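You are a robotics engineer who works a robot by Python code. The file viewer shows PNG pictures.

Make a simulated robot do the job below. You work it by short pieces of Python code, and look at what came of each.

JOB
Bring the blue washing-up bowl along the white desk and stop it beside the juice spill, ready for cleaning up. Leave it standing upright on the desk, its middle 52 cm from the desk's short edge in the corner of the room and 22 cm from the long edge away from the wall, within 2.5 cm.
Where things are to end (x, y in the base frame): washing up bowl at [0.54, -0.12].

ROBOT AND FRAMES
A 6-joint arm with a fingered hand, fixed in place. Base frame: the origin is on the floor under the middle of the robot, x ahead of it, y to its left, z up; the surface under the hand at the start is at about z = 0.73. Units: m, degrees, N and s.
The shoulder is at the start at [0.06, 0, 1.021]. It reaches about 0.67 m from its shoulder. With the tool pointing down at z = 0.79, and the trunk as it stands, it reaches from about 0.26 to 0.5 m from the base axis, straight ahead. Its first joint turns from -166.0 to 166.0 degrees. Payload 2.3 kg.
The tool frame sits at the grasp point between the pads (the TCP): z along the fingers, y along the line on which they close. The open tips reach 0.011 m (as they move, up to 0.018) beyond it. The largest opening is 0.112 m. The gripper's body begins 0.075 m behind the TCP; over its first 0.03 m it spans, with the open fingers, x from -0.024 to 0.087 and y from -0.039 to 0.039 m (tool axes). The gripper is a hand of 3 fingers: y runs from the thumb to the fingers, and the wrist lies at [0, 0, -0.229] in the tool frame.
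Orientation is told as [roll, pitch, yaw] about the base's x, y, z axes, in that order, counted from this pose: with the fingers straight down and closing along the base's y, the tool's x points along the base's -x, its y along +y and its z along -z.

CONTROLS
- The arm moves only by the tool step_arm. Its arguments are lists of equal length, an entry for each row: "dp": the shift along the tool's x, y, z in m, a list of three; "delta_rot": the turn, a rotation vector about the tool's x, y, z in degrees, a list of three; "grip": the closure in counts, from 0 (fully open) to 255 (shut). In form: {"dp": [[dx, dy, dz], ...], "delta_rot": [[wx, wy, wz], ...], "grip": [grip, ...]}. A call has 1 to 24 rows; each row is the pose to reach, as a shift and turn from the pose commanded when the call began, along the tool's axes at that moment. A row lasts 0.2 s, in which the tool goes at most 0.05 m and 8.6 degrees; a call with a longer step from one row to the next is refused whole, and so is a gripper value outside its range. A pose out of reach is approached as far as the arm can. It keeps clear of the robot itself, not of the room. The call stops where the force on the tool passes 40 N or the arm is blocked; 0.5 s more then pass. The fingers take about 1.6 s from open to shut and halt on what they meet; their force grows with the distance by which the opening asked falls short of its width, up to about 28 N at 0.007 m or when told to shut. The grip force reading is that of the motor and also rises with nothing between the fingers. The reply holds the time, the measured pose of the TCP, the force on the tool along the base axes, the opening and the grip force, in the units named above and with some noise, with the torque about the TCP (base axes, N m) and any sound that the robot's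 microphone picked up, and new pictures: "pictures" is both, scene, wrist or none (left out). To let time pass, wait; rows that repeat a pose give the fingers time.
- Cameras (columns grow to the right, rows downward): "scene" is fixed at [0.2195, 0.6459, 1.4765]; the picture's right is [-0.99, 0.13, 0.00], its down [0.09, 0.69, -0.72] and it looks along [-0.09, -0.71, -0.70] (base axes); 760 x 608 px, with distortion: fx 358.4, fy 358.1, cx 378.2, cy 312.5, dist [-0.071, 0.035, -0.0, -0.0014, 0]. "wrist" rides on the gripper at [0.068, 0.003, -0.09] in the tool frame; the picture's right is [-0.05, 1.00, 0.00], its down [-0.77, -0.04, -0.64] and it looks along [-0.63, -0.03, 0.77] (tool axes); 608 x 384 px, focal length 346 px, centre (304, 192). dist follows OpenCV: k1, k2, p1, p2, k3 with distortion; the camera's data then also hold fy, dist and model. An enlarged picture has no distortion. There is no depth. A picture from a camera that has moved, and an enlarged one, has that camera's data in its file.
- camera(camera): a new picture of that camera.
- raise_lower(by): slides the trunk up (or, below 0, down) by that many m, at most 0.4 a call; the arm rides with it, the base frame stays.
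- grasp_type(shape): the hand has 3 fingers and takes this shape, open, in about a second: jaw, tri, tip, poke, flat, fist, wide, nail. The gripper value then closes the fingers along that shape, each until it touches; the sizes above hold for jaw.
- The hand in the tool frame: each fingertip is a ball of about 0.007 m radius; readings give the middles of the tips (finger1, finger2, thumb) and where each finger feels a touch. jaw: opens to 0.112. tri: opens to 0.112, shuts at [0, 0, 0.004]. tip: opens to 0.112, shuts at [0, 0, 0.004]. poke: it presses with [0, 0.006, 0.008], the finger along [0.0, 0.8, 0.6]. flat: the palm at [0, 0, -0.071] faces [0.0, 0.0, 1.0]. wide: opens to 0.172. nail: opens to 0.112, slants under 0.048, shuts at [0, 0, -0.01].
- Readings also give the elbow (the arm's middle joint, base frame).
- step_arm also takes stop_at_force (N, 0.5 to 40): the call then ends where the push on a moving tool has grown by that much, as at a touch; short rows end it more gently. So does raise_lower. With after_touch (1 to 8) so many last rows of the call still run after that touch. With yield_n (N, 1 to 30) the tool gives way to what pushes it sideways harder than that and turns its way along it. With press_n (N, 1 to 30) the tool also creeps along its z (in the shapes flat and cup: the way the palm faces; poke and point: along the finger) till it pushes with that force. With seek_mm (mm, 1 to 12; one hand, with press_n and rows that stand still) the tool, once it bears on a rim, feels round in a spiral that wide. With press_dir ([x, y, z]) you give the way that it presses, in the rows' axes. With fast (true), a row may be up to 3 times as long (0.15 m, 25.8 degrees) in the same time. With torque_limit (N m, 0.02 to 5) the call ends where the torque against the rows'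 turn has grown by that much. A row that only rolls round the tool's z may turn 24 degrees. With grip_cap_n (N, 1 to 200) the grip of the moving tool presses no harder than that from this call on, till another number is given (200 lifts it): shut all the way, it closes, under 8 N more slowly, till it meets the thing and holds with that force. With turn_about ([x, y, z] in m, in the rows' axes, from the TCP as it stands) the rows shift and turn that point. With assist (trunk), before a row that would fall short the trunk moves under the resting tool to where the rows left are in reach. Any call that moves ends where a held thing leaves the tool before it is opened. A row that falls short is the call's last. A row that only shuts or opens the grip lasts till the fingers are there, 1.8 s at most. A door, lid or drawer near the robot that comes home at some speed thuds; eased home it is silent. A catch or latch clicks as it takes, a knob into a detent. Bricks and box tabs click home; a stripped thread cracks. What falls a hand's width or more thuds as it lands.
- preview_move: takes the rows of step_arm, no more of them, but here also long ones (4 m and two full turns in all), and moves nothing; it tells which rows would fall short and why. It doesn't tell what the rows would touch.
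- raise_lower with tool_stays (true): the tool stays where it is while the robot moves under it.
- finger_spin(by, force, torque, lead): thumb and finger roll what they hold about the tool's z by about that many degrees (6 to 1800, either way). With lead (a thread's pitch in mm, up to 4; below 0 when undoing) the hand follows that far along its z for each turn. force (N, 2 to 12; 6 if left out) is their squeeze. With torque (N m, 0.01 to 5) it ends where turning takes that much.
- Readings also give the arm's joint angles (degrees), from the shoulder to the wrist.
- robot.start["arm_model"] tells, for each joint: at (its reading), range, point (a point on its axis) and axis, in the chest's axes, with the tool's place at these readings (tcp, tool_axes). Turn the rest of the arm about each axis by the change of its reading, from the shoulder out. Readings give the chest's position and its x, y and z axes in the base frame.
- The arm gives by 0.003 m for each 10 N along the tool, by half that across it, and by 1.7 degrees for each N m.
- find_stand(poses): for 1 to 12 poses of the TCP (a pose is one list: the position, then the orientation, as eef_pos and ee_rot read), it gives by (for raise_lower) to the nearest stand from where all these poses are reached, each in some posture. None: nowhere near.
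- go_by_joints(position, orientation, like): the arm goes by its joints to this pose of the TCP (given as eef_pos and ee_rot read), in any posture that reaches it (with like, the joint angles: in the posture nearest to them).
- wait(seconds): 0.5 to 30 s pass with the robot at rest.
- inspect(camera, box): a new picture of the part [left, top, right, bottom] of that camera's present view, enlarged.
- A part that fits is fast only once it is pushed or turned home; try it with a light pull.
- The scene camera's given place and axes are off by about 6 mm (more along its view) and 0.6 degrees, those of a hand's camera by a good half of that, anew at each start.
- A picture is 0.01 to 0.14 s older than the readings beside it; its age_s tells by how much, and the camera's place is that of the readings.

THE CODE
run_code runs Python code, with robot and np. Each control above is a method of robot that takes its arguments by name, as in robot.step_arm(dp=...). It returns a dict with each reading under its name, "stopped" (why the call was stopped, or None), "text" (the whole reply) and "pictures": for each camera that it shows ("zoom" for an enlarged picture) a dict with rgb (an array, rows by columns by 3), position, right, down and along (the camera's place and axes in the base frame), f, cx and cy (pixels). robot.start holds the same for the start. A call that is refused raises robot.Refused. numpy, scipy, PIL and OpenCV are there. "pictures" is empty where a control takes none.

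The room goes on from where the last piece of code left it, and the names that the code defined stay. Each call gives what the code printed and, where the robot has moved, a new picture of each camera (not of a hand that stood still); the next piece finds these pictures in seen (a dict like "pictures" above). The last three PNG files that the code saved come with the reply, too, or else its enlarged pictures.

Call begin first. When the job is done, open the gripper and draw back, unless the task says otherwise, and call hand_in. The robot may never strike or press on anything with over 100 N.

Request:
begin()

```text
The code runs in /workdir/runs/start0.
time: 0.0
eef_pos: [0.2131, -0.1695, 1.046]
ee_rot: [0.0, -0.1, 0.0]
contact_force: [-0.2, 0.1, 0.5]
moment: [-0.03, 0.02, 0.0]
opening: 0.112
grasp_force: 0.0
shape: jaw
fingertips: [[0.0099, 0.0623, 0.0048], [-0.0099, 0.0624, 0.0048], [0.0002, -0.063, 0.0038]]
joint angles: [47.8, -3.0, 0.0, 94.7, -34.1, 107.1, -172.0]
elbow: [0.0701, -0.0137, 1.2497]
trunk travel left (down, up): [-0.376, 0.214]
chest position: [-0.0001, 0.0011, 1.0218]
chest axes: [[1.0, 0.0002, 0.0009], [-0.0002, 1.0, -0.0007], [-0.0009, 0.0007, 1.0]]
at 0 s; pictures: scene, wrist
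```

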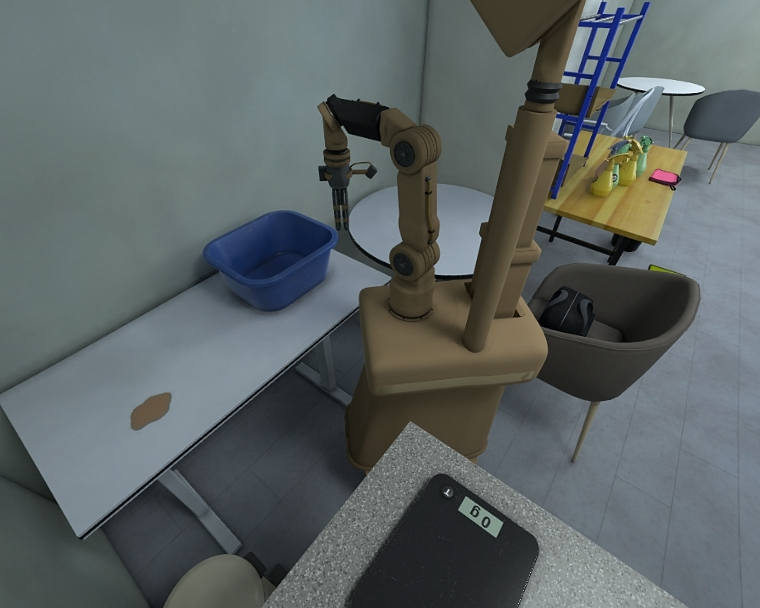

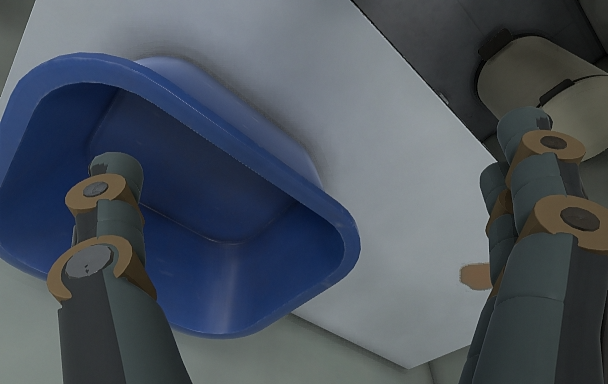

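```python
s=robot.start
for k,v in s.items():
    if k!='pictures': print(k, v)
for c,p in s['pictures'].items():
    print(c,{k:v for k,v in p.items() if k!='rgb'})
r=robot.inspect(camera='scene',box=[180,170,400,346])
print({k:v for k,v in r['pictures']['zoom'].items() if k!='rgb'})
z1=r['pictures']['zoom']
r=robot.inspect(camera='scene',box=[0,200,420,560])
z2=r['pictures']['zoom']
print({k:v for k,v in z2.items() if k!='rgb'}, z2['rgb'].shape)
```

```text
stopped None
text time: 0.0
eef_pos: [0.2131, -0.1695, 1.046]
ee_rot: [0.0, -0.1, 0.0]
contact_force: [-0.2, 0.1, 0.5]
moment: [-0.03, 0.02, 0.0]
opening: 0.112
grasp_force: 0.0
shape: jaw
fingertips: [[0.0099, 0.0623, 0.0048], [-0.0099, 0.0624, 0.0048], [0.0002, -0.063, 0.0038]]
joint angles: [47.8, -3.0, 0.0, 94.7, -34.1, 107.1, -172.0]
elbow: [0.0701, -0.0137, 1.2497]
trunk travel left (down, up): [-0.376, 0.214]
chest position: [-0.0001, 0.0011, 1.0218]
chest axes: [[1.0, 0.0002, 0.0009], [-0.0002, 1.0, -0.0007], [-0.0009, 0.0007, 1.0]]
time 0.0
eef_pos [0.2131, -0.1695, 1.046]
ee_rot [0.0, -0.1, 0.0]
contact_force [-0.2, 0.1, 0.5]
moment [-0.03, 0.02, 0.0]
opening 0.112
grasp_force 0.0
shape jaw
fingertips [[0.0099, 0.0623, 0.0048], [-0.0099, 0.0624, 0.0048], [0.0002, -0.063, 0.0038]]
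joint angles [47.8, -3.0, 0.0, 94.7, -34.1, 107.1, -172.0]
elbow [0.0701, -0.0137, 1.2497]
trunk travel left (down, up) [-0.376, 0.214]
chest position [-0.0001, 0.0011, 1.0218]
chest axes [[1.0, 0.0002, 0.0009], [-0.0002, 1.0, -0.0007], [-0.0009, 0.0007, 1.0]]
arm_model {'at': [47.84, -2.95, 0.0, 94.66, -34.11, 107.1, -171.95], 'range': [[-164.0, 164.0], [-84.0, 118.0], [0.0, 0.0], [2.0, 147.0], [-164.0, 164.0], [-164.0, 164.0], [-172.0, 172.0]], 'point': [[0.0608, -0.0006, -0.1412], [0.0609, -0.0008, 0.0], [0.0586, 0.0018, 0.0686], [0.0733, -0.0144, 0.2301], [0.1193, -0.0651, 0.258], [0.2157, -0.1715, 0.2535], [0.2156, -0.1715, 0.1835]], 'axis': [[-0.0009, 0.0007, -1.0], [0.7412, 0.6713, -0.0002], [0.0, 0.0, 0.0], [0.7412, 0.6713, -0.0002], [0.6709, -0.7409, -0.0309], [0.8569, 0.1218, -0.5009], [-0.0009, 0.0007, -1.0]], 'slides': [False, False, False, False, False, False, False], 'tcp': [0.2154, -0.1714, 0.0248], 'tool_axes': [[-1.0, -0.0002, 0.0009], [-0.0002, 1.0, 0.0007], [-0.0009, 0.0007, -1.0]]}
scene {'position': array([0.2195, 0.6459, 1.4765]), 'right': array([-0.9914,  0.1305,  0.    ]), 'down': array([ 0.0909,  0.6905, -0.7176]), 'along': array([-0.0937, -0.7115, -0.6964]), 'f': 358.4, 'cx': 378.2, 'cy': 312.5, 'fy': 358.1, 'dist': array([-0.071 ,  0.035 , -0.    , -0.0014,  0.    ]), 'model': 'radial', 'age_s': 0.037}
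wrist {'position': array([ 0.1452, -0.1668,  1.1369]), 'right': array([ 4.49e-02,  9.99e-01, -8.00e-04]), 'down': array([ 0.7696, -0.034 ,  0.6377]), 'along': array([ 0.637 , -0.0292, -0.7703]), 'f': 346.1, 'cx': 304.0, 'cy': 192.0, 'age_s': 0.035}
{'position': array([0.2195, 0.6459, 1.4765]), 'right': array([-0.9914,  0.1305,  0.    ]), 'down': array([ 0.0909,  0.6905, -0.7176]), 'along': array([-0.0937, -0.7115, -0.6964]), 'f': 1205.6, 'cx': 684.1, 'cy': 491.8, 'age_s': 0.037}
{'position': array([0.2195, 0.6459, 1.4765]), 'right': array([-0.9914,  0.1305,  0.    ]), 'down': array([ 0.0909,  0.6905, -0.7176]), 'along': array([-0.0937, -0.7115, -0.6964]), 'f': 584.4, 'cx': 662.4, 'cy': 189.3, 'age_s': 0.037} (607, 760, 3)
at 0 s; pictures: 002_zoom.png, 003_zoom.png
```

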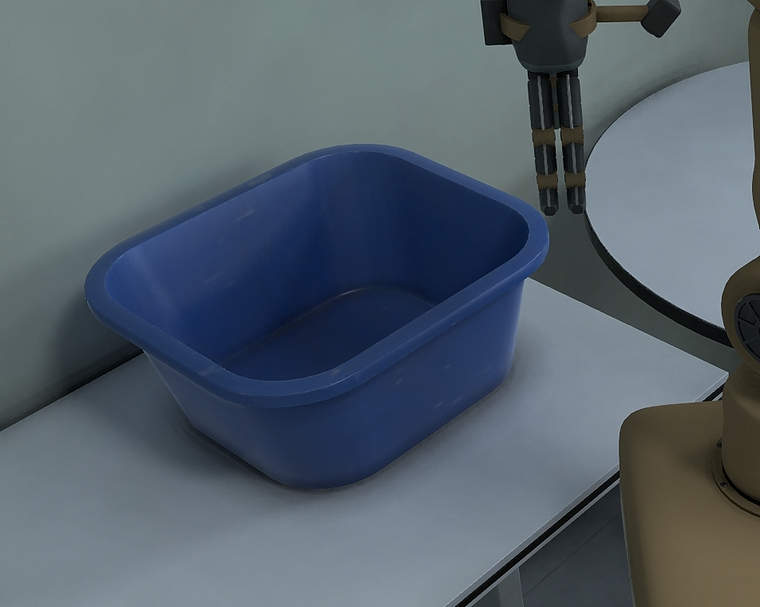

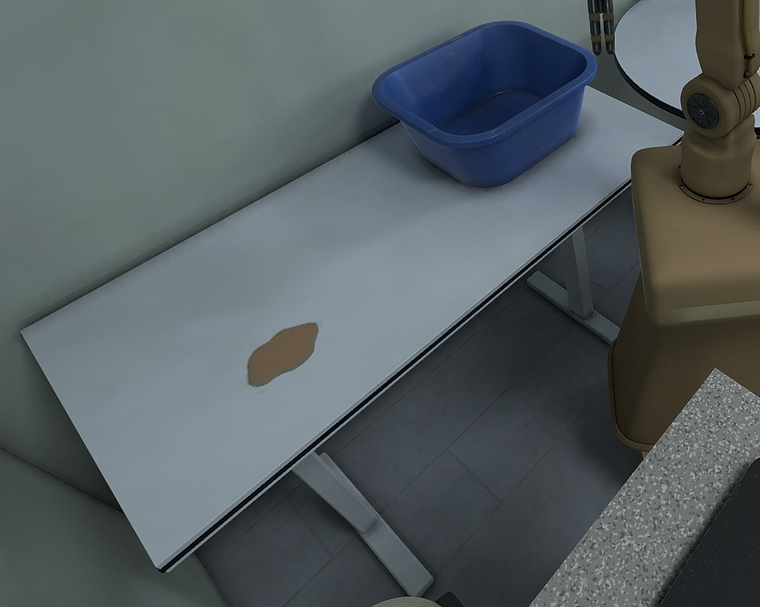

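```python
import cv2
from PIL import Image
def ray(p,u,v):
    if 'dist' in p and p['dist'] is not None and np.any(p['dist']):
        K=np.array([[p['f'],0,p['cx']],[0,p.get('fy',p['f']),p['cy']],[0,0,1]])
        x,y=cv2.undistortPoints(np.array([[[u,v]]],float),K,np.array(p['dist'],float))[0,0]
    else:
        x=(u-p['cx'])/p['f'];y=(v-p['cy'])/p['f']
    return p['along']+x*p['right']+y*p['down']
def bp(p,u,v,z):
    d=ray(p,u,v);t=(z-p['position'][2])/d[2]
    return p['position']+t*d
def proj(p,P):
    P=np.atleast_2d(P)-p['position']
    x=P@p['right']/(P@p['along']);y=P@p['down']/(P@p['along'])
    if 'dist' in p and p['dist'] is not None and np.any(p['dist']):
        k1,k2,p1,p2,k3=p['dist'];r2=x*x+y*y
        f=1+k1*r2+k2*r2*r2+k3*r2**3
        x,y=x*f+2*p1*x*y+p2*(r2+2*x*x),y*f+p1*(r2+2*y*y)+2*p2*x*y
    return np.stack([p['cx']+p['f']*x,p['cy']+p.get('fy',p['f'])*y],1)
np.set_printoptions(precision=4,suppress=True)
for n,(u,v) in dict(wallcorner=(21,331),nearcorner=(161,568),spill=(283,354),far=(683,131)).items():
    print(n,bp(z2,u,v,0.73))
w0=s['pictures']['wrist']
for n,(u,v) in dict(wallcorner=(408,369),edge1=(352,0),edge2=(497,160),e3=(35,0),e4=(0,95),e5=(292,314)).items():
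    print(n,bp(w0,u,v,0.73))
for z in (0.85,0.87,0.89):
    print(z,[bp(z1,u,v,z)[:2] for u,v in [(85,290),(360,145),(549,235),(270,398)]])
    print(z,[bp(w0,u,v,z)[:2] for u,v in [(360,240),(80,53),(225,338)]])
Image.fromarray(w0['rgb']).resize((1216,768),Image.LANCZOS).save('w0.png')
```

```text
wallcorner [1.0913 0.0564 0.73  ]
nearcorner [0.7439 0.4042 0.73  ]
spill [0.6976 0.1461 0.73  ]
far [ 0.055 -0.281  0.73 ]
wallcorner [1.1011 0.0654 0.73  ]
edge1 [ 0.2235 -0.1204  0.73  ]
edge2 [0.435  0.0936 0.73  ]
e3 [ 0.2086 -0.4518  0.73  ]
e4 [ 0.309  -0.5517  0.73  ]
e5 [ 0.8216 -0.2234  0.73  ]
0.85 [array([ 0.6367, -0.3237]), array([ 0.407 , -0.5627]), array([ 0.2172, -0.3606]), array([ 0.454 , -0.1464])]
0.85 [array([ 0.4611, -0.1131]), array([ 0.2288, -0.352 ]), array([ 0.6899, -0.3223])]
0.87 [array([ 0.6234, -0.2928]), array([ 0.401 , -0.5241]), array([ 0.2173, -0.3284]), array([ 0.4465, -0.1211])]
0.87 [array([ 0.4391, -0.1168]), array([ 0.223 , -0.3391]), array([ 0.6519, -0.3114])]
0.89 [array([ 0.61  , -0.2618]), array([ 0.3951, -0.4855]), array([ 0.2174, -0.2963]), array([ 0.439 , -0.0958])]
0.89 [array([ 0.4171, -0.1206]), array([ 0.2171, -0.3261]), array([ 0.614 , -0.3006])]
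at 0 s; pictures: w0.png
```

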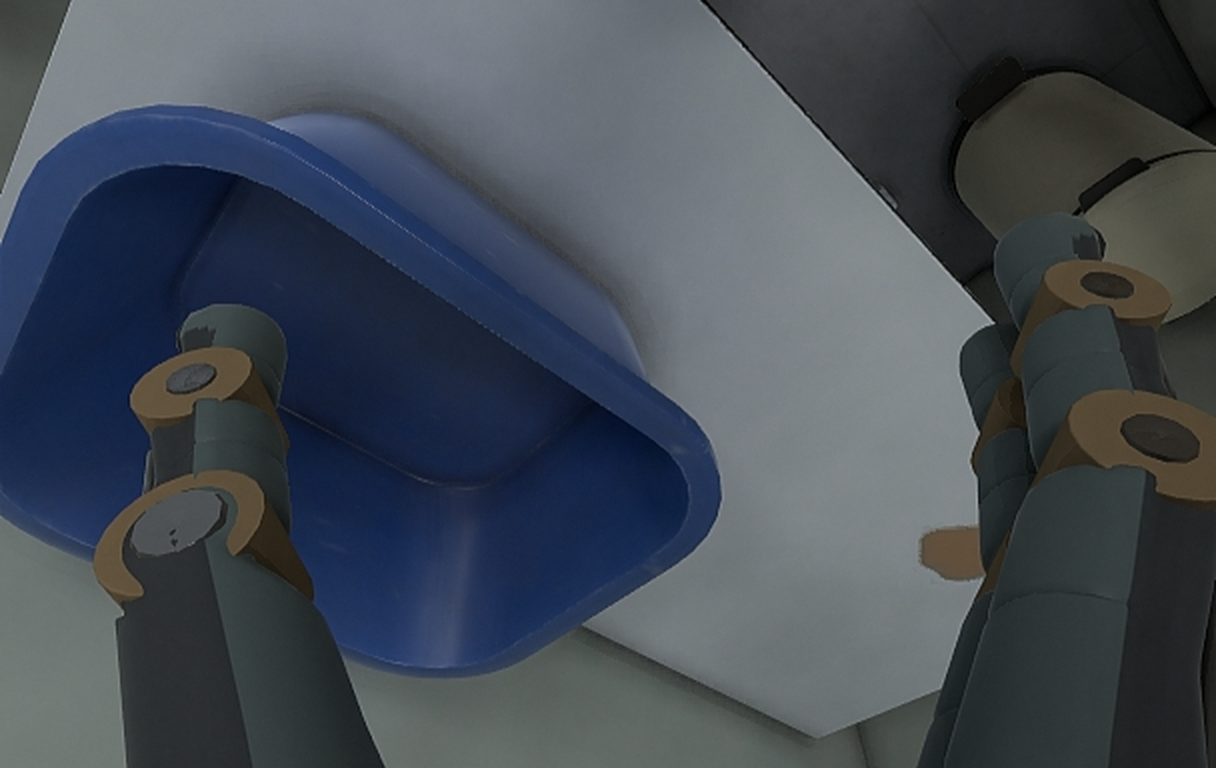

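```python
from scipy.optimize import least_squares
from scipy.spatial.transform import Rotation as Rot
def sdf(P,c,th,a,b,r):
    R=np.array([[np.cos(th),np.sin(th)],[-np.sin(th),np.cos(th)]])
    q=np.abs((P[:,:2]-c)@R.T)-np.array([a-r,b-r])
    return np.linalg.norm(np.maximum(q,0),axis=1)+np.minimum(q.max(1),0)-r
def outline(c,th,a,b,r,z,n=12):
    pts=[]
    for i,(sx,sy) in enumerate([(1,1),(-1,1),(-1,-1),(1,-1)]):
        for t in np.linspace(0,np.pi/2,n):
            pts.append([sx*(a-r)+r*np.cos(t+i*np.pi/2),sy*(b-r)+r*np.sin(t+i*np.pi/2)])
    pts=np.array(pts);pts=np.vstack([pts,pts[:1]])
    R=np.array([[np.cos(th),-np.sin(th)],[np.sin(th),np.cos(th)]])
    return np.c_[pts@R.T+c,np.full(len(pts),z)]
ps=[(105,283),(112,262),(140,243),(200,211),(270,178),(330,154),(360,150),(395,156),(440,176),(490,199),(520,214),(529,232),(522,252),(500,268),(440,305),(380,340),(335,367),(300,378),(265,380),(235,373),(190,346),(140,317),(112,299)]
pw=np.array([(190,165),(250,180),(330,225),(450,305),(590,400),(660,445),(685,480),(688,510),(670,545),(600,600),(520,650),(450,668),(380,662),(110,175),(75,210),(45,280),(10,360)])/2
def res(x):
    P=np.array([bp(z1,u,v,x[6]) for u,v in ps]+[bp(w0,u,v,x[6]) for u,v in pw])
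    return sdf(P,x[:2],x[2],x[3],x[4],x[5])
f=least_squares(res,[0.425,-0.32,0.785,0.16,0.12,0.05,0.87])
print(f.x,np.degrees(f.x[2]),np.abs(f.fun).max(),f.fun.std())
B0=f.x.copy()
def draw(p,curves,name,sc=1):
    im=cv2.resize(np.ascontiguousarray(p['rgb']),None,fx=sc,fy=sc,interpolation=cv2.INTER_CUBIC)
    for C,col in curves:
        q=((proj(p,C)+0.5)*sc-0.5)
        cv2.polylines(im,[np.round(q*8).astype(np.int32)],False,col,1,cv2.LINE_AA,3)
    Image.fromarray(im).save(name)
C=outline(B0[:2],*B0[2:])
draw(z1,[(C,(255,255,0))],'a.png');draw(w0,[(C,(255,255,0))],'b.png',2)
for yaw in (45,-135):
    print(yaw,robot.find_stand(poses=[[0.33,-0.22,0.95,0,0,yaw],[0.33,-0.22,0.84,0,0,yaw],[0.45,-0.02,0.84,0,0,yaw],[0.45,-0.02,0.95,0,0,yaw]])['text'])
```

```text
[ 0.4237 -0.3141  0.7645  0.1619  0.1395  0.0709  0.881 ] 43.800331596751334 0.0176435026815185 0.006464651853907538
45 by: 0.0
-135 by: 0.1
at 0 s; pictures: scene, wrist, a.png, b.png
```

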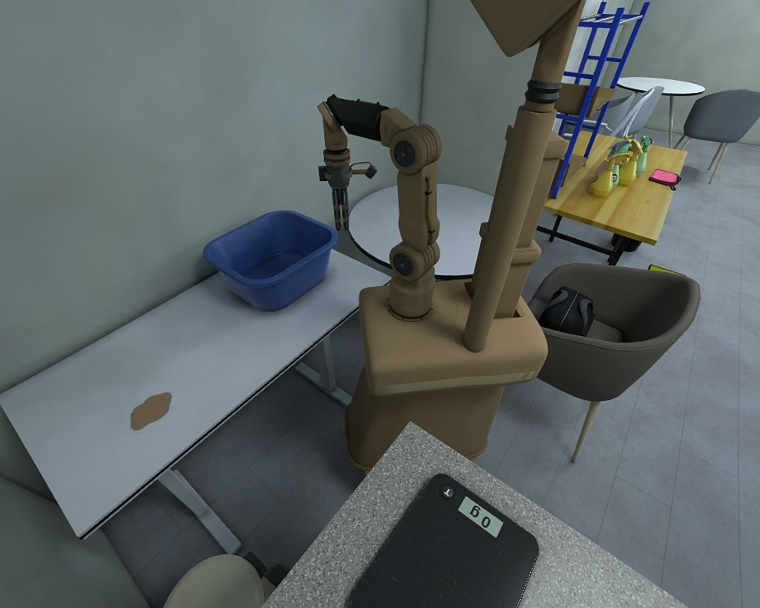

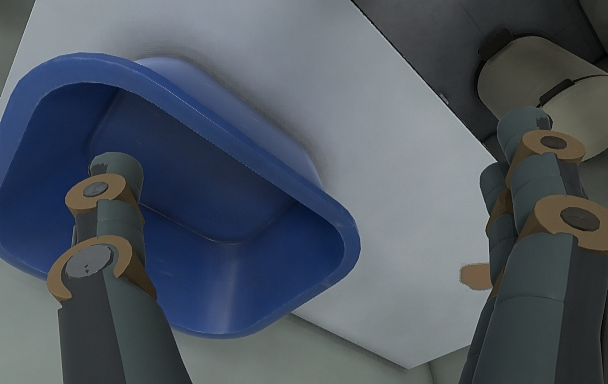

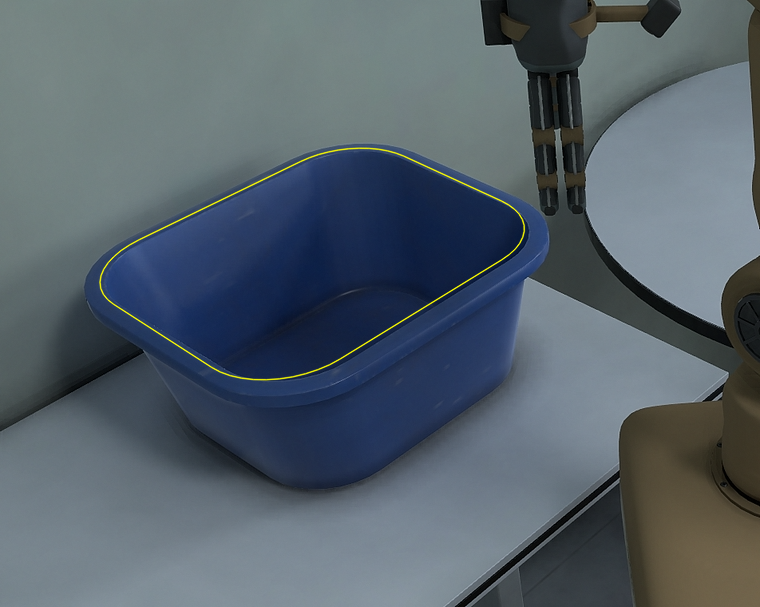

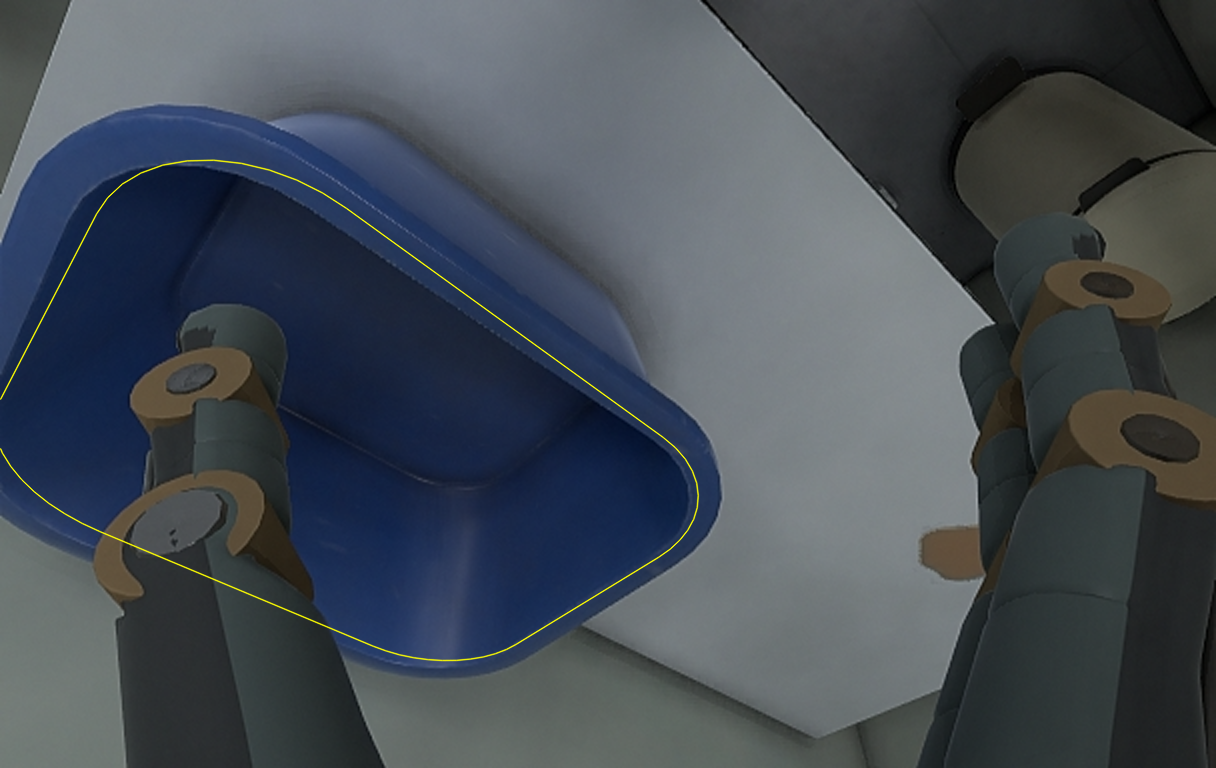

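```python
R0=np.diag([-1.,1,-1])
def Rtool(rpy): return Rot.from_euler('xyz',rpy,degrees=True).as_matrix()@R0
state={'r':s}
cmd={'p':np.array(s['eef_pos']),'R':Rtool(s['ee_rot'])}
def rows_to(p,R,step=0.02,ang=5,n=None):
    p0,Rc=cmd['p'],cmd['R']
    dp=Rc.T@(np.array(p)-p0);rv=Rot.from_matrix(Rc.T@R).as_rotvec(degrees=True)
    if n is None: n=int(max(1,np.ceil(np.linalg.norm(dp)/step),np.ceil(np.linalg.norm(rv)/ang)))
    return [(dp*(i+1)/n).tolist() for i in range(n)],[(rv*(i+1)/n).tolist() for i in range(n)]
def prev(p,rpy,**k):
    d,w=rows_to(p,Rtool(rpy),**k)
    return robot.preview_move(dp=d,delta_rot=w,grip=[0]*len(d))['text']
print(prev([0.25,-0.28,1.05],[0,0,45]))
print(prev([0.30,-0.22,1.05],[0,0,-45]))
print(prev([0.33,-0.22,1.0],[0,0,45]))
print(prev([0.33,-0.22,1.0],[0,0,-135],ang=8))
am=s['arm_model']
def fk(q,chest=np.array([0,0.0011,1.0218])):
    T=np.eye(4);pts=[]
    for i in range(7):
        a=np.array(am['axis'][i]);P=np.array(am['point'][i])
        pts.append(T[:3,:3]@P+T[:3,3]+chest)
        if not a.any(): continue
        Rm=Rot.from_rotvec(a/np.linalg.norm(a)*np.radians(q[i]-am['at'][i])).as_matrix()
        M=np.eye(4);M[:3,:3]=Rm;M[:3,3]=P-Rm@P;T=T@M
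    return T[:3,:3]@np.array(am['tcp'])+T[:3,3]+chest,T[:3,:3]@np.array(am['tool_axes']).T,np.array(pts)
idx=[0,1,3,4,5,6];lo=np.array(am['range'])[idx,0];hi=np.array(am['range'])[idx,1]
def ik(p,R,q0,dz=0):
    def e(x):
        q=np.zeros(7);q[idx]=x;P,Rr,_=fk(q,np.array([0,0.0011,1.0218+dz]))
        return np.r_[P-p,0.2*Rot.from_matrix(Rr@R.T).as_rotvec()]
    f=least_squares(e,np.clip(np.array(q0)[idx],lo+1e-3,hi-1e-3),bounds=(lo,hi))
    q=np.zeros(7);q[idx]=f.x
    return q,np.linalg.norm(f.fun)
rng=np.random.default_rng(0)
def allik(p,rpy,dz=0,n=40):
    out=[]
    for i in range(n):
        q0=np.zeros(7);q0[idx]=rng.uniform(lo,hi)
        q,e=ik(np.array(p),Rtool(rpy),q0,dz)
        if e<1e-3 and not any(np.abs(q-o).max()<2 for o in out): out.append(q)
    return out
for yaw in (45,-135):
  for p in ([0.33,-0.22,1.0],[0.33,-0.22,0.84],[0.45,-0.02,0.84]):
    print(yaw,p)
    for q in allik(p,[0,0,yaw],n=25): print('   ',q.round(0))
```

```text
would fall short: row 1, 2, 3, 4, 5, 6, 7, 8, 9, 10 (row 1: joint 6 at its end (1 is at the shoulder); short by 0.01 m and 4.0 degrees; another posture of the arm reaches the last pose; with assist the robot looks for a place from which the rows are in reach)
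fingertips at the last pose, as now bent (base frame): [[0.2, -0.244, 1.045], [0.215, -0.23, 1.045], [0.296, -0.326, 1.046]]
every row is in reach
fingertips at the last pose, as now bent (base frame): [[0.338, -0.17, 1.045], [0.352, -0.184, 1.045], [0.257, -0.266, 1.046]]
would fall short: row 1, 2, 3, 4, 5, 6, 7, 8, 9, 10 (row 1: joint 6 at its end (1 is at the shoulder); short by 0.006 m and 2.0 degrees; another posture of the arm reaches the last pose; with assist the robot looks for a place from which the rows are in reach)
fingertips at the last pose, as now bent (base frame): [[0.28, -0.184, 0.995], [0.295, -0.17, 0.995], [0.376, -0.266, 0.996]]
every row is in reach
fingertips at the last pose, as now bent (base frame): [[0.382, -0.258, 0.995], [0.368, -0.272, 0.995], [0.287, -0.177, 0.996]]
45 [0.33, -0.22, 1.0]
    [ 39.  28.   0.  64. -33. 106. 152.]
    [  39.   28.    0.   64. -147. -106.   39.]
45 [0.33, -0.22, 0.84]
    [  39.   39.    0.   91. -164.  -59.   21.]
    [ 39.  39.   0.  91. -16.  58. 170.]
45 [0.45, -0.02, 0.84]
    [   3.   49.    0.   71.  -19.   70. -157.]
    [   3.   49.    0.   71. -161.  -70.   61.]
-135 [0.33, -0.22, 1.0]
    [ 39.  28.   0.  64. -33. 106. -28.]
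    [  39.   28.    0.   64. -147. -106. -141.]
-135 [0.33, -0.22, 0.84]
    [  39.   39.    0.   91. -164.  -59. -159.]
    [ 39.  39.   0.  91. -16.  58. -10.]
-135 [0.45, -0.02, 0.84]
    [  3.  49.   0.  72. -19.  70.  23.]
    [   3.   49.    0.   71. -161.  -70. -119.]
at 0 s; pictures: scene, wrist
```

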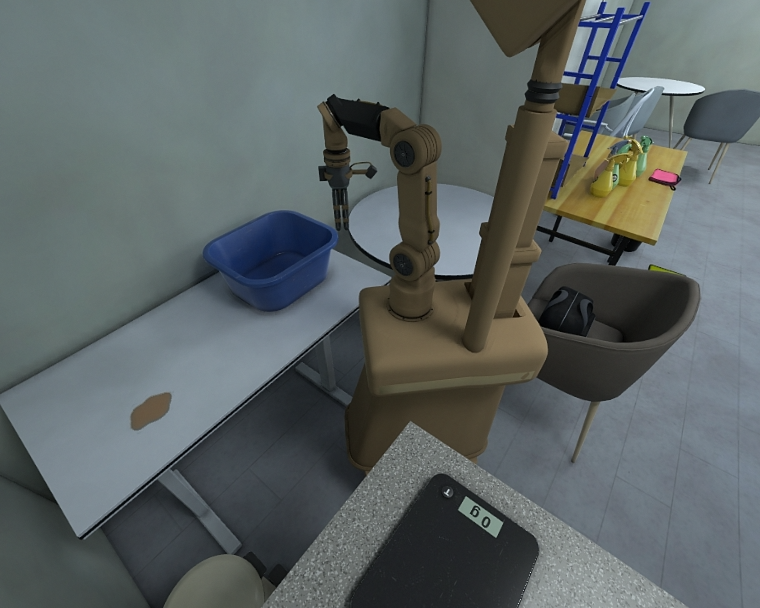

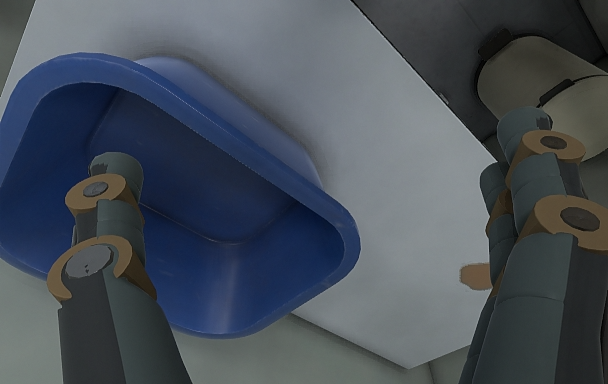

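```python
G={'g':0}
def show(r):
    print({k:r.get(k) for k in ('time','eef_pos','ee_rot','contact_force','moment','opening','grasp_force','stopped','joint angles')})
def move(p,rpy,step=0.02,ang=5,n=None,hold=0,grip=None,pictures='both',**kw):
    R=Rtool(rpy);d,w=rows_to(p,R,step,ang,n)
    d+= [d[-1]]*hold;w+=[w[-1]]*hold
    if grip is not None: G['g']=grip
    r=robot.step_arm(dp=d,delta_rot=w,grip=[G['g']]*len(d),pictures=pictures,**kw)
    if r['stopped'] or np.linalg.norm(np.array(r['eef_pos'])-p)>0.008:
        print('NOTE',r['text'])
        cmd['p']=np.array(r['eef_pos']);cmd['R']=Rtool(r['ee_rot'])
    else:
        cmd['p']=np.array(p,float);cmd['R']=R
    state['r']=r;show(r)
    return r
print(prev([0.28,-0.2,1.08],[0,0,-45]))
r=move([0.28,-0.2,1.08],[0,0,-45],hold=2)
w1=r['pictures']['wrist']
draw(w1,[(C,(255,255,0))],'b.png',2)
```

```text
every row is in reach
fingertips at the last pose, as now bent (base frame): [[0.318, -0.15, 1.075], [0.332, -0.164, 1.075], [0.237, -0.246, 1.076]]
{'time': 3.4, 'eef_pos': [0.2803, -0.2007, 1.0799], 'ee_rot': [-0.2, 0.0, -44.9], 'contact_force': [-0.4, -0.1, 0.9], 'moment': [0.0, 0.0, 0.01], 'opening': 0.112, 'grasp_force': 0.0, 'stopped': None, 'joint angles': [42.1, 19.3, 0.0, 56.0, -48.9, 132.6, -136.0]}
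at 3 s; pictures: scene, wrist, b.png
```

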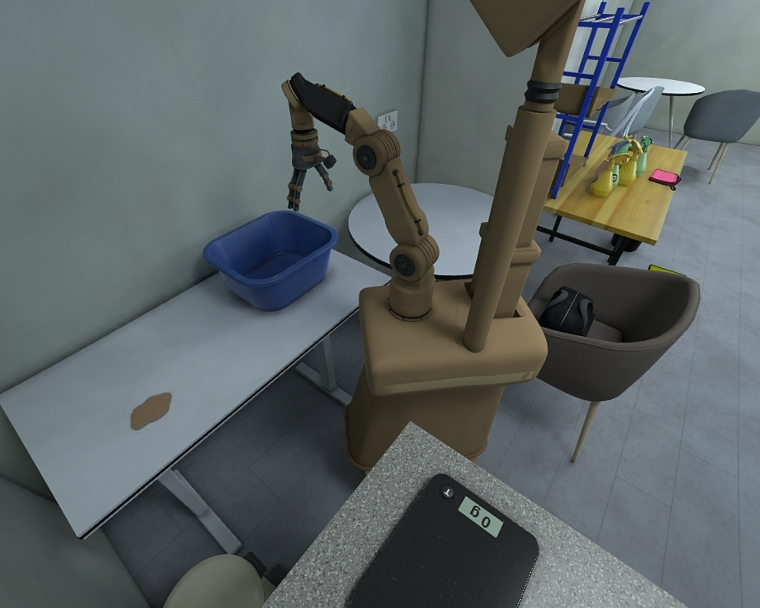

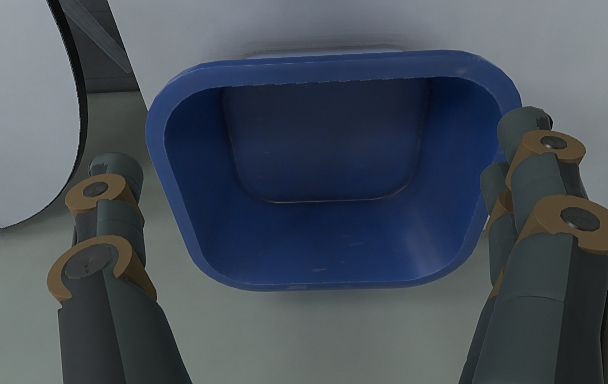

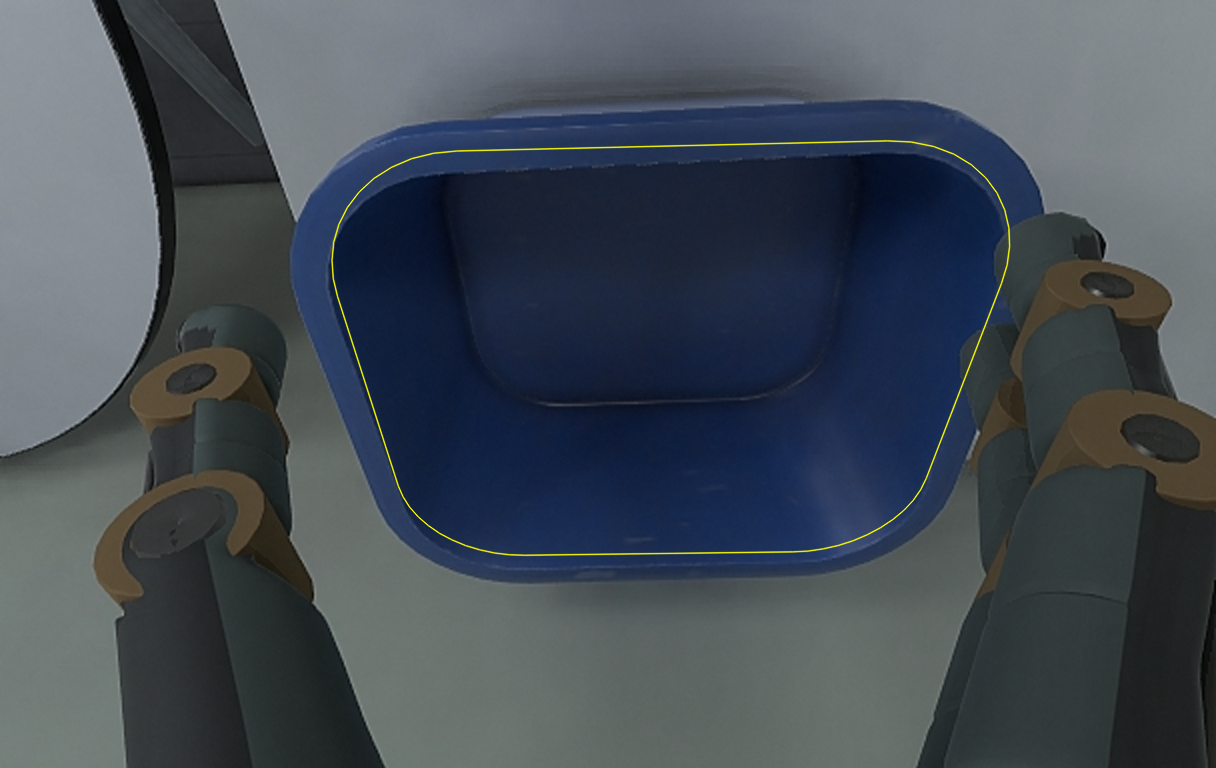

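```python
U=np.array([1,1,0])/np.sqrt(2);N=np.array([1,-1,0])/np.sqrt(2);Z=np.array([0,0,1.])
def W(u,n,z): return u*U+n*N+z*Z
def un(P): 
    P=np.array(P,float);return np.stack([P[...,:2]@U[:2],P[...,:2]@N[:2]],-1)
print(prev(W(0.17,0.39,1.0),[0,0,-135]))
r=move(W(0.17,0.39,1.0),[0,0,-135],hold=2)
w2=r['pictures']['wrist']
Image.fromarray(w1['rgb']).resize((1216,768),Image.LANCZOS).save('w1.png')
Image.fromarray(w2['rgb']).resize((1216,768),Image.LANCZOS).save('w2.png')
```

```text
every row is in reach
fingertips at the last pose, as now bent (base frame): [[0.448, -0.193, 0.994], [0.434, -0.208, 0.994], [0.353, -0.112, 0.996]]
{'time': 7.5, 'eef_pos': [0.3974, -0.1557, 0.9992], 'ee_rot': [-0.1, -0.2, -135.0], 'contact_force': [-0.1, 0.1, -0.8], 'moment': [0.04, 0.02, 0.01], 'opening': 0.112, 'grasp_force': 0.1, 'stopped': None, 'joint angles': [24.9, 38.2, 0.0, 47.7, -38.6, 115.7, -18.4]}
at 8 s; pictures: scene, wrist, w1.png, w2.png
```

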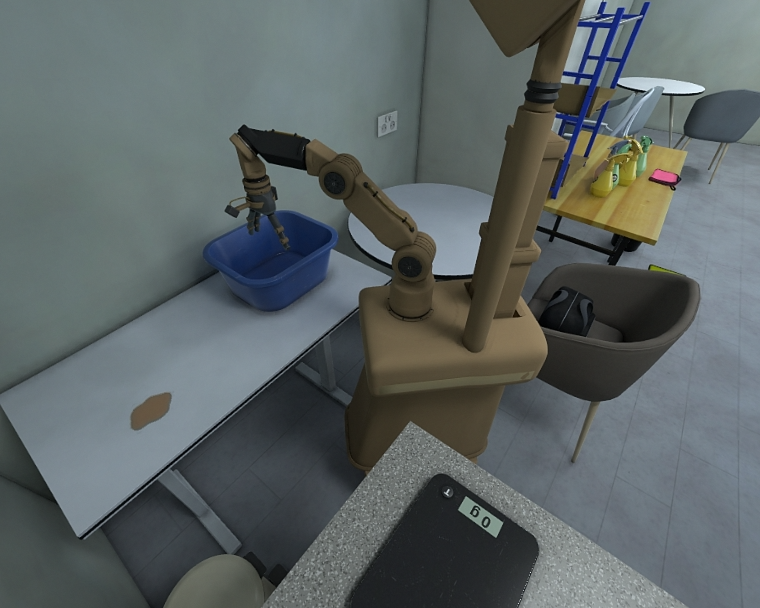

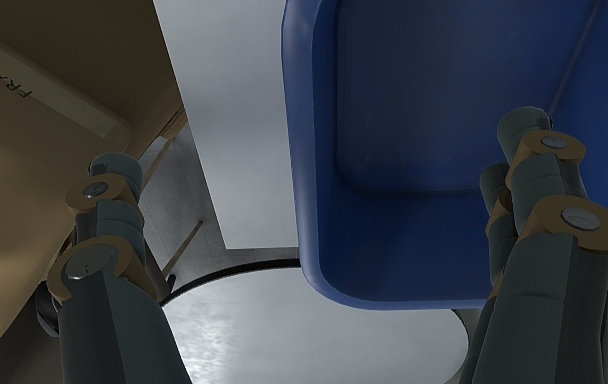

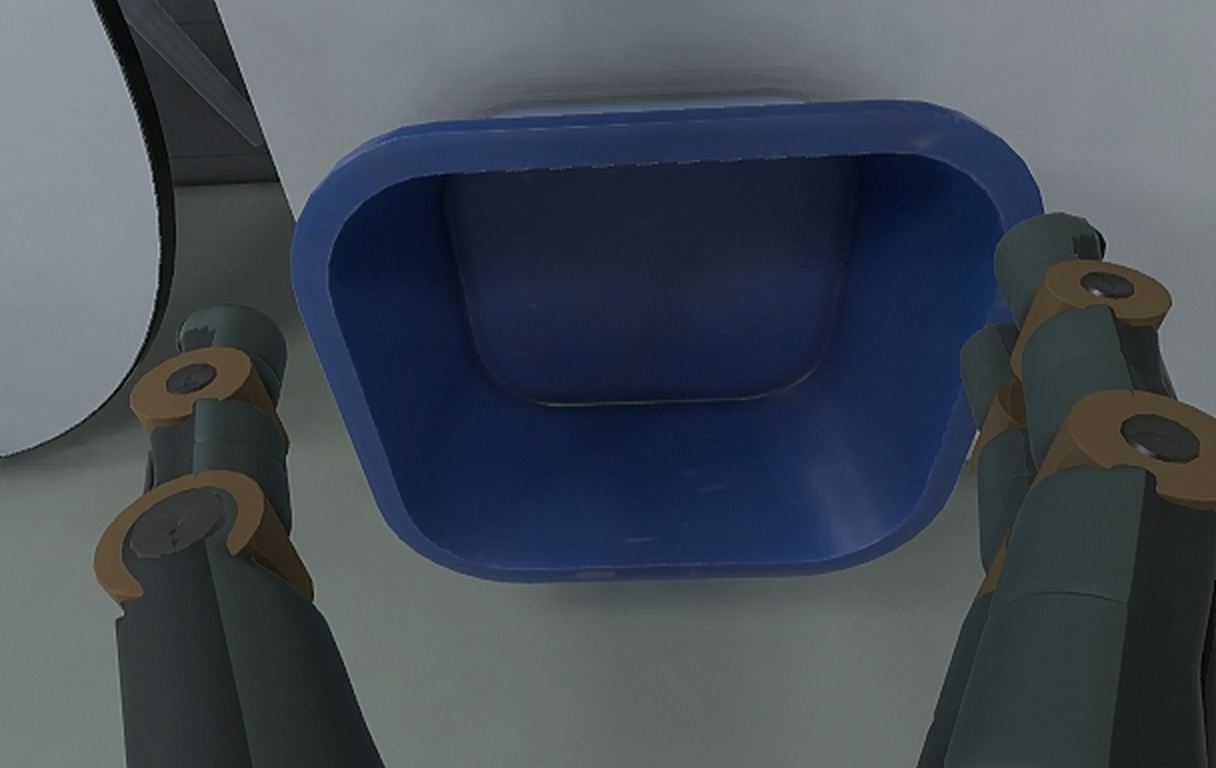

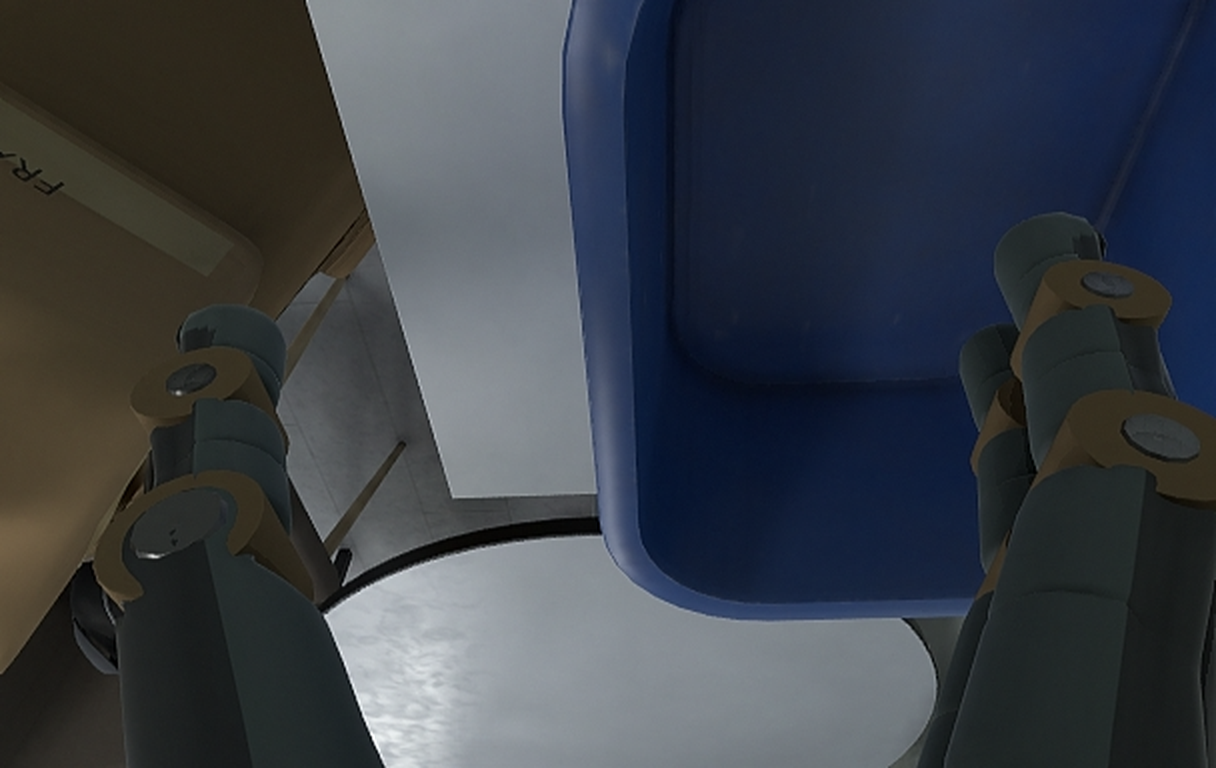

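```python
h=lambda a:(np.array(a,float)+0.5)/2-0.5
pw0=h([(190,165),(250,180),(330,225),(450,305),(590,400),(660,445),(685,480),(688,510),(670,545),(450,668),(380,662),(110,175),(75,210),(45,280),(10,360)])
pw1=h([(440,175),(600,166),(750,159),(880,153),(935,162),(980,190),(1000,225),(380,193),(345,222),(329,265),(335,315),(370,420),(402,510),(425,543),(470,563),(530,569),(650,567),(790,563),(860,550),(905,520),(940,445)])
pw2=h([(643,5),(626,65),(624,130),(629,280),(635,440),(640,525),(655,565),(690,590),(750,602),(850,601),(960,598)])
obs=[(w0,pw0),(w1,pw1),(w2,pw2)]
def res(x):
    P=np.array([bp(p,u,v,x[6]) for p,q in obs for u,v in q])
    return sdf(P,x[:2],x[2],x[3],x[4],x[5])
f=least_squares(res,B0)
print(f.x,np.degrees(f.x[2]),np.abs(f.fun).max(),f.fun.std(), un(f.x[:2]))
B1=f.x.copy()
C=outline(B1[:2],*B1[2:])
draw(w0,[(C,(255,255,0))],'a.png',2);draw(w1,[(C,(255,255,0))],'b.png',2);draw(w2,[(C,(255,255,0))],'c.png',2)
print('outer near edge',[un(bp(w2,*h(q),B1[6]-0.008)) for q in [(563,100),(580,300),(598,500)]])
print('inner near edge',[un(bp(w2,*h(q),B1[6])) for q in [(624,130),(629,280),(635,440)]])
for z in (0.72,0.73,0.74):
    print(z,'desk near edge w2',[un(bp(w2,*h(q),z)) for q in [(306,0),(380,250),(452,497),(595,493)]])
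    print(z,'desk w0',[un(bp(w0,*h(q),z)) for q in [(702,0),(990,320),(70,0),(0,190),(817,738),(584,628)]])
    print(z,'desk w1',[un(bp(w1,*h(q),z)) for q in [(215,0),(295,220)]])
```

```text
[ 0.434  -0.327   0.7833  0.1667  0.1441  0.0688  0.8772] 44.878378854266984 0.004204570690755374 0.0018338281217955411 [0.0756 0.5381]
outer near edge [array([0.1707, 0.3781]), array([0.0981, 0.378 ]), array([-0.0149,  0.3784])]
inner near edge [array([0.1635, 0.3964]), array([0.1108, 0.3965]), array([0.0321, 0.3969])]
0.72 desk near edge w2 [array([0.1758, 0.2486]), array([0.0431, 0.2495]), array([-0.1786,  0.2502]), array([-0.1789,  0.3649])]
0.72 desk w0 [array([0.0739, 0.2445]), array([0.3805, 0.2439]), array([-0.176,  0.473]), array([-0.1758,  0.6181]), array([0.8448, 0.7436]), array([0.4327, 0.7512])]
0.72 desk w1 [array([-0.1738,  0.3453]), array([-0.1735,  0.4838])]
0.73 desk near edge w2 [array([0.1775, 0.2526]), array([0.0484, 0.2535]), array([-0.1673,  0.2542]), array([-0.1676,  0.3657])]
0.73 desk w0 [array([0.0718, 0.2439]), array([0.371 , 0.2433]), array([-0.1722,  0.4669]), array([-0.1719,  0.6085]), array([0.8241, 0.731 ]), array([0.422 , 0.7385])]
0.73 desk w1 [array([-0.1686,  0.3437]), array([-0.1683,  0.4792])]
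0.74 desk near edge w2 [array([0.1792, 0.2566]), array([0.0537, 0.2575]), array([-0.1559,  0.2581]), array([-0.1563,  0.3665])]
0.74 desk w0 [array([0.0696, 0.2433]), array([0.3615, 0.2428]), array([-0.1683,  0.4609]), array([-0.1681,  0.599 ]), array([0.8035, 0.7185]), array([0.4112, 0.7258])]
0.74 desk w1 [array([-0.1635,  0.3421]), array([-0.1632,  0.4745])]
at 8 s; pictures: a.png, b.png, c.png
```

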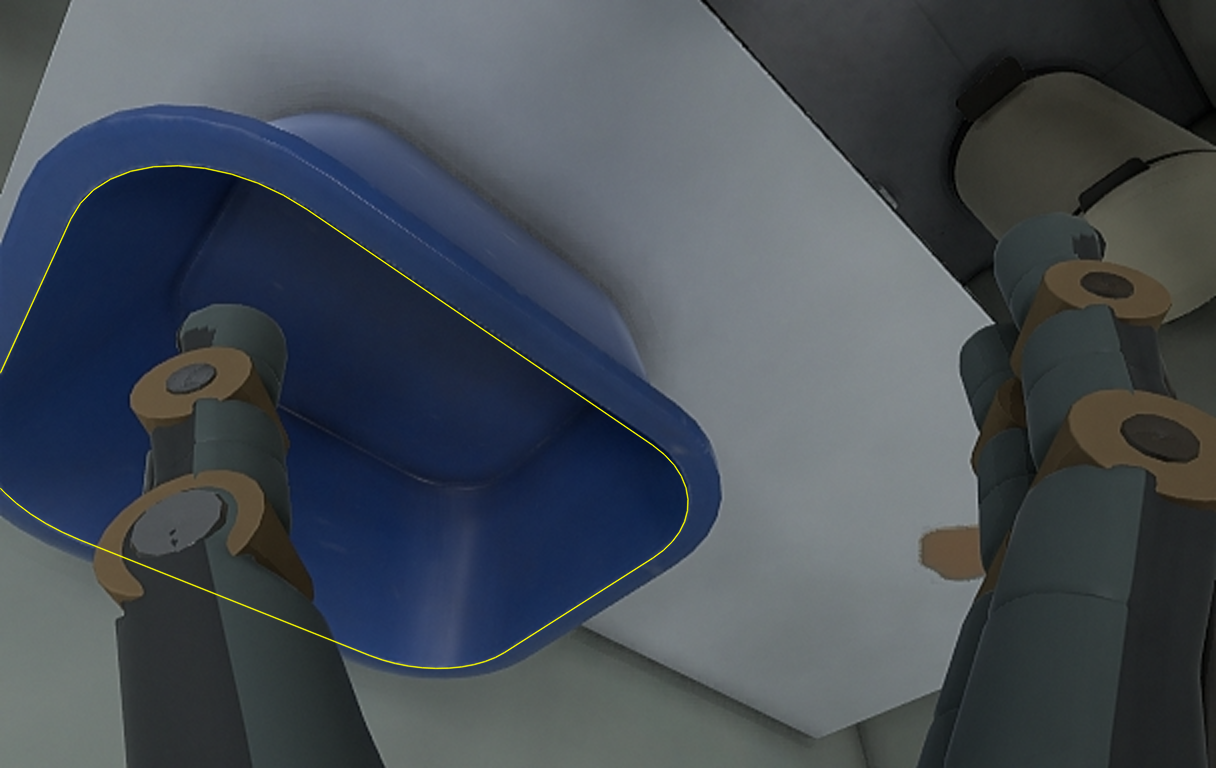

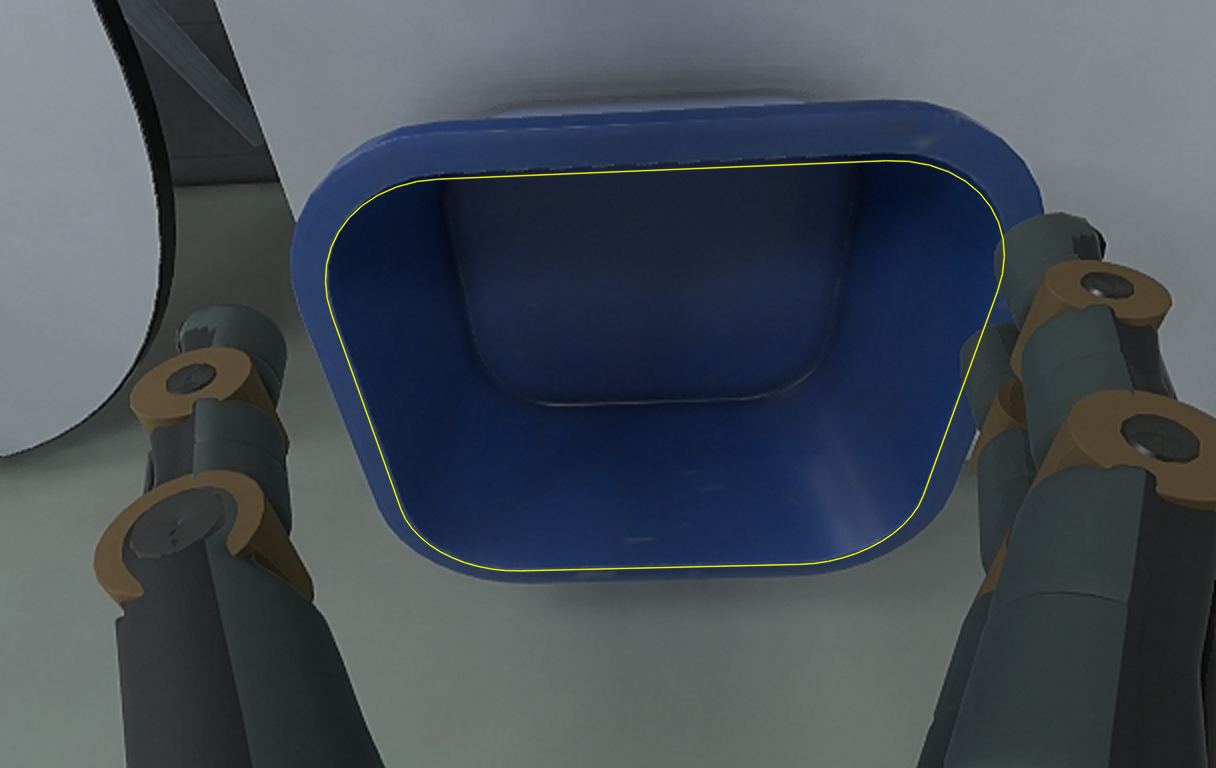

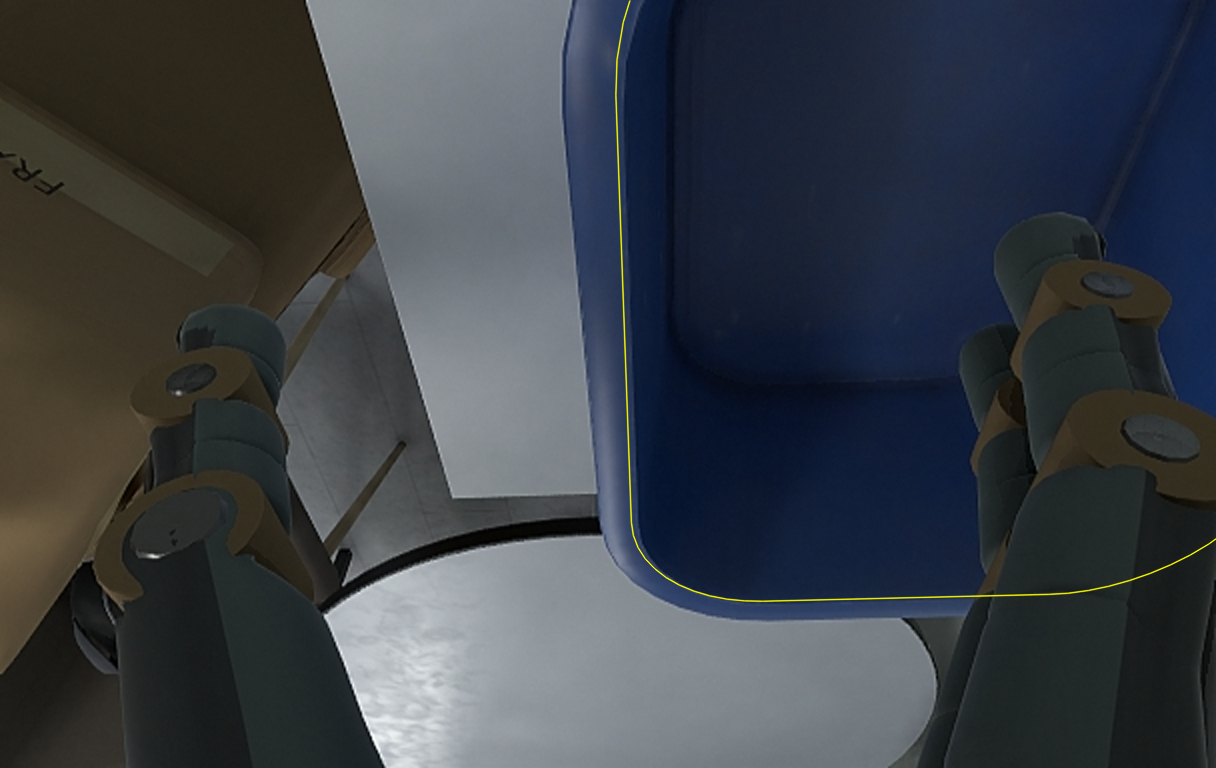

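```python
r=move(W(0.13,0.386,0.92),[0,0,-135],step=0.012,hold=3,grip=110)
print(r['fingertips'])
print(prev(W(0.13,0.386,0.866),[0,0,-135]))
print(prev(W(0.13+0.222,0.386-0.071,0.866),[0,0,-135]))
print(prev(W(0.13+0.222,0.386-0.071,0.95),[0,0,-135]))
for q in allik(W(0.13+0.222,0.386-0.071,0.866),[0,0,-135],n=15): print(q.round(0))
w3=r['pictures']['wrist']
draw(w3,[(C,(255,255,0))],'c.png',2)
```

```text
{'time': 9.8, 'eef_pos': [0.3649, -0.1835, 0.9193], 'ee_rot': [-0.1, -0.1, -134.9], 'contact_force': [-0.9, 0.6, -0.3], 'moment': [-0.01, -0.01, 0.01], 'opening': 0.0632, 'grasp_force': 0.1, 'stopped': None, 'joint angles': [30.8, 32.9, 0.0, 78.5, -23.4, 81.5, -9.2]}
[[0.0095, 0.0384, 0.0038], [-0.0102, 0.0381, 0.0042], [-0.0002, -0.0396, 0.0043]]
every row is in reach
fingertips at the last pose, as now bent (base frame): [[0.4, -0.202, 0.862], [0.386, -0.216, 0.862], [0.338, -0.155, 0.862]]
every row is in reach
fingertips at the last pose, as now bent (base frame): [[0.507, 0.005, 0.861], [0.493, -0.009, 0.861], [0.445, 0.053, 0.861]]
every row is in reach
fingertips at the last pose, as now bent (base frame): [[0.507, 0.005, 0.945], [0.493, -0.009, 0.945], [0.445, 0.053, 0.945]]
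[ -4.  53.   0.  55. -25.  85.  24.]
[  -4.   53.    0.   55. -156.  -85. -107.]
at 10 s; pictures: scene, wrist, c.png
```

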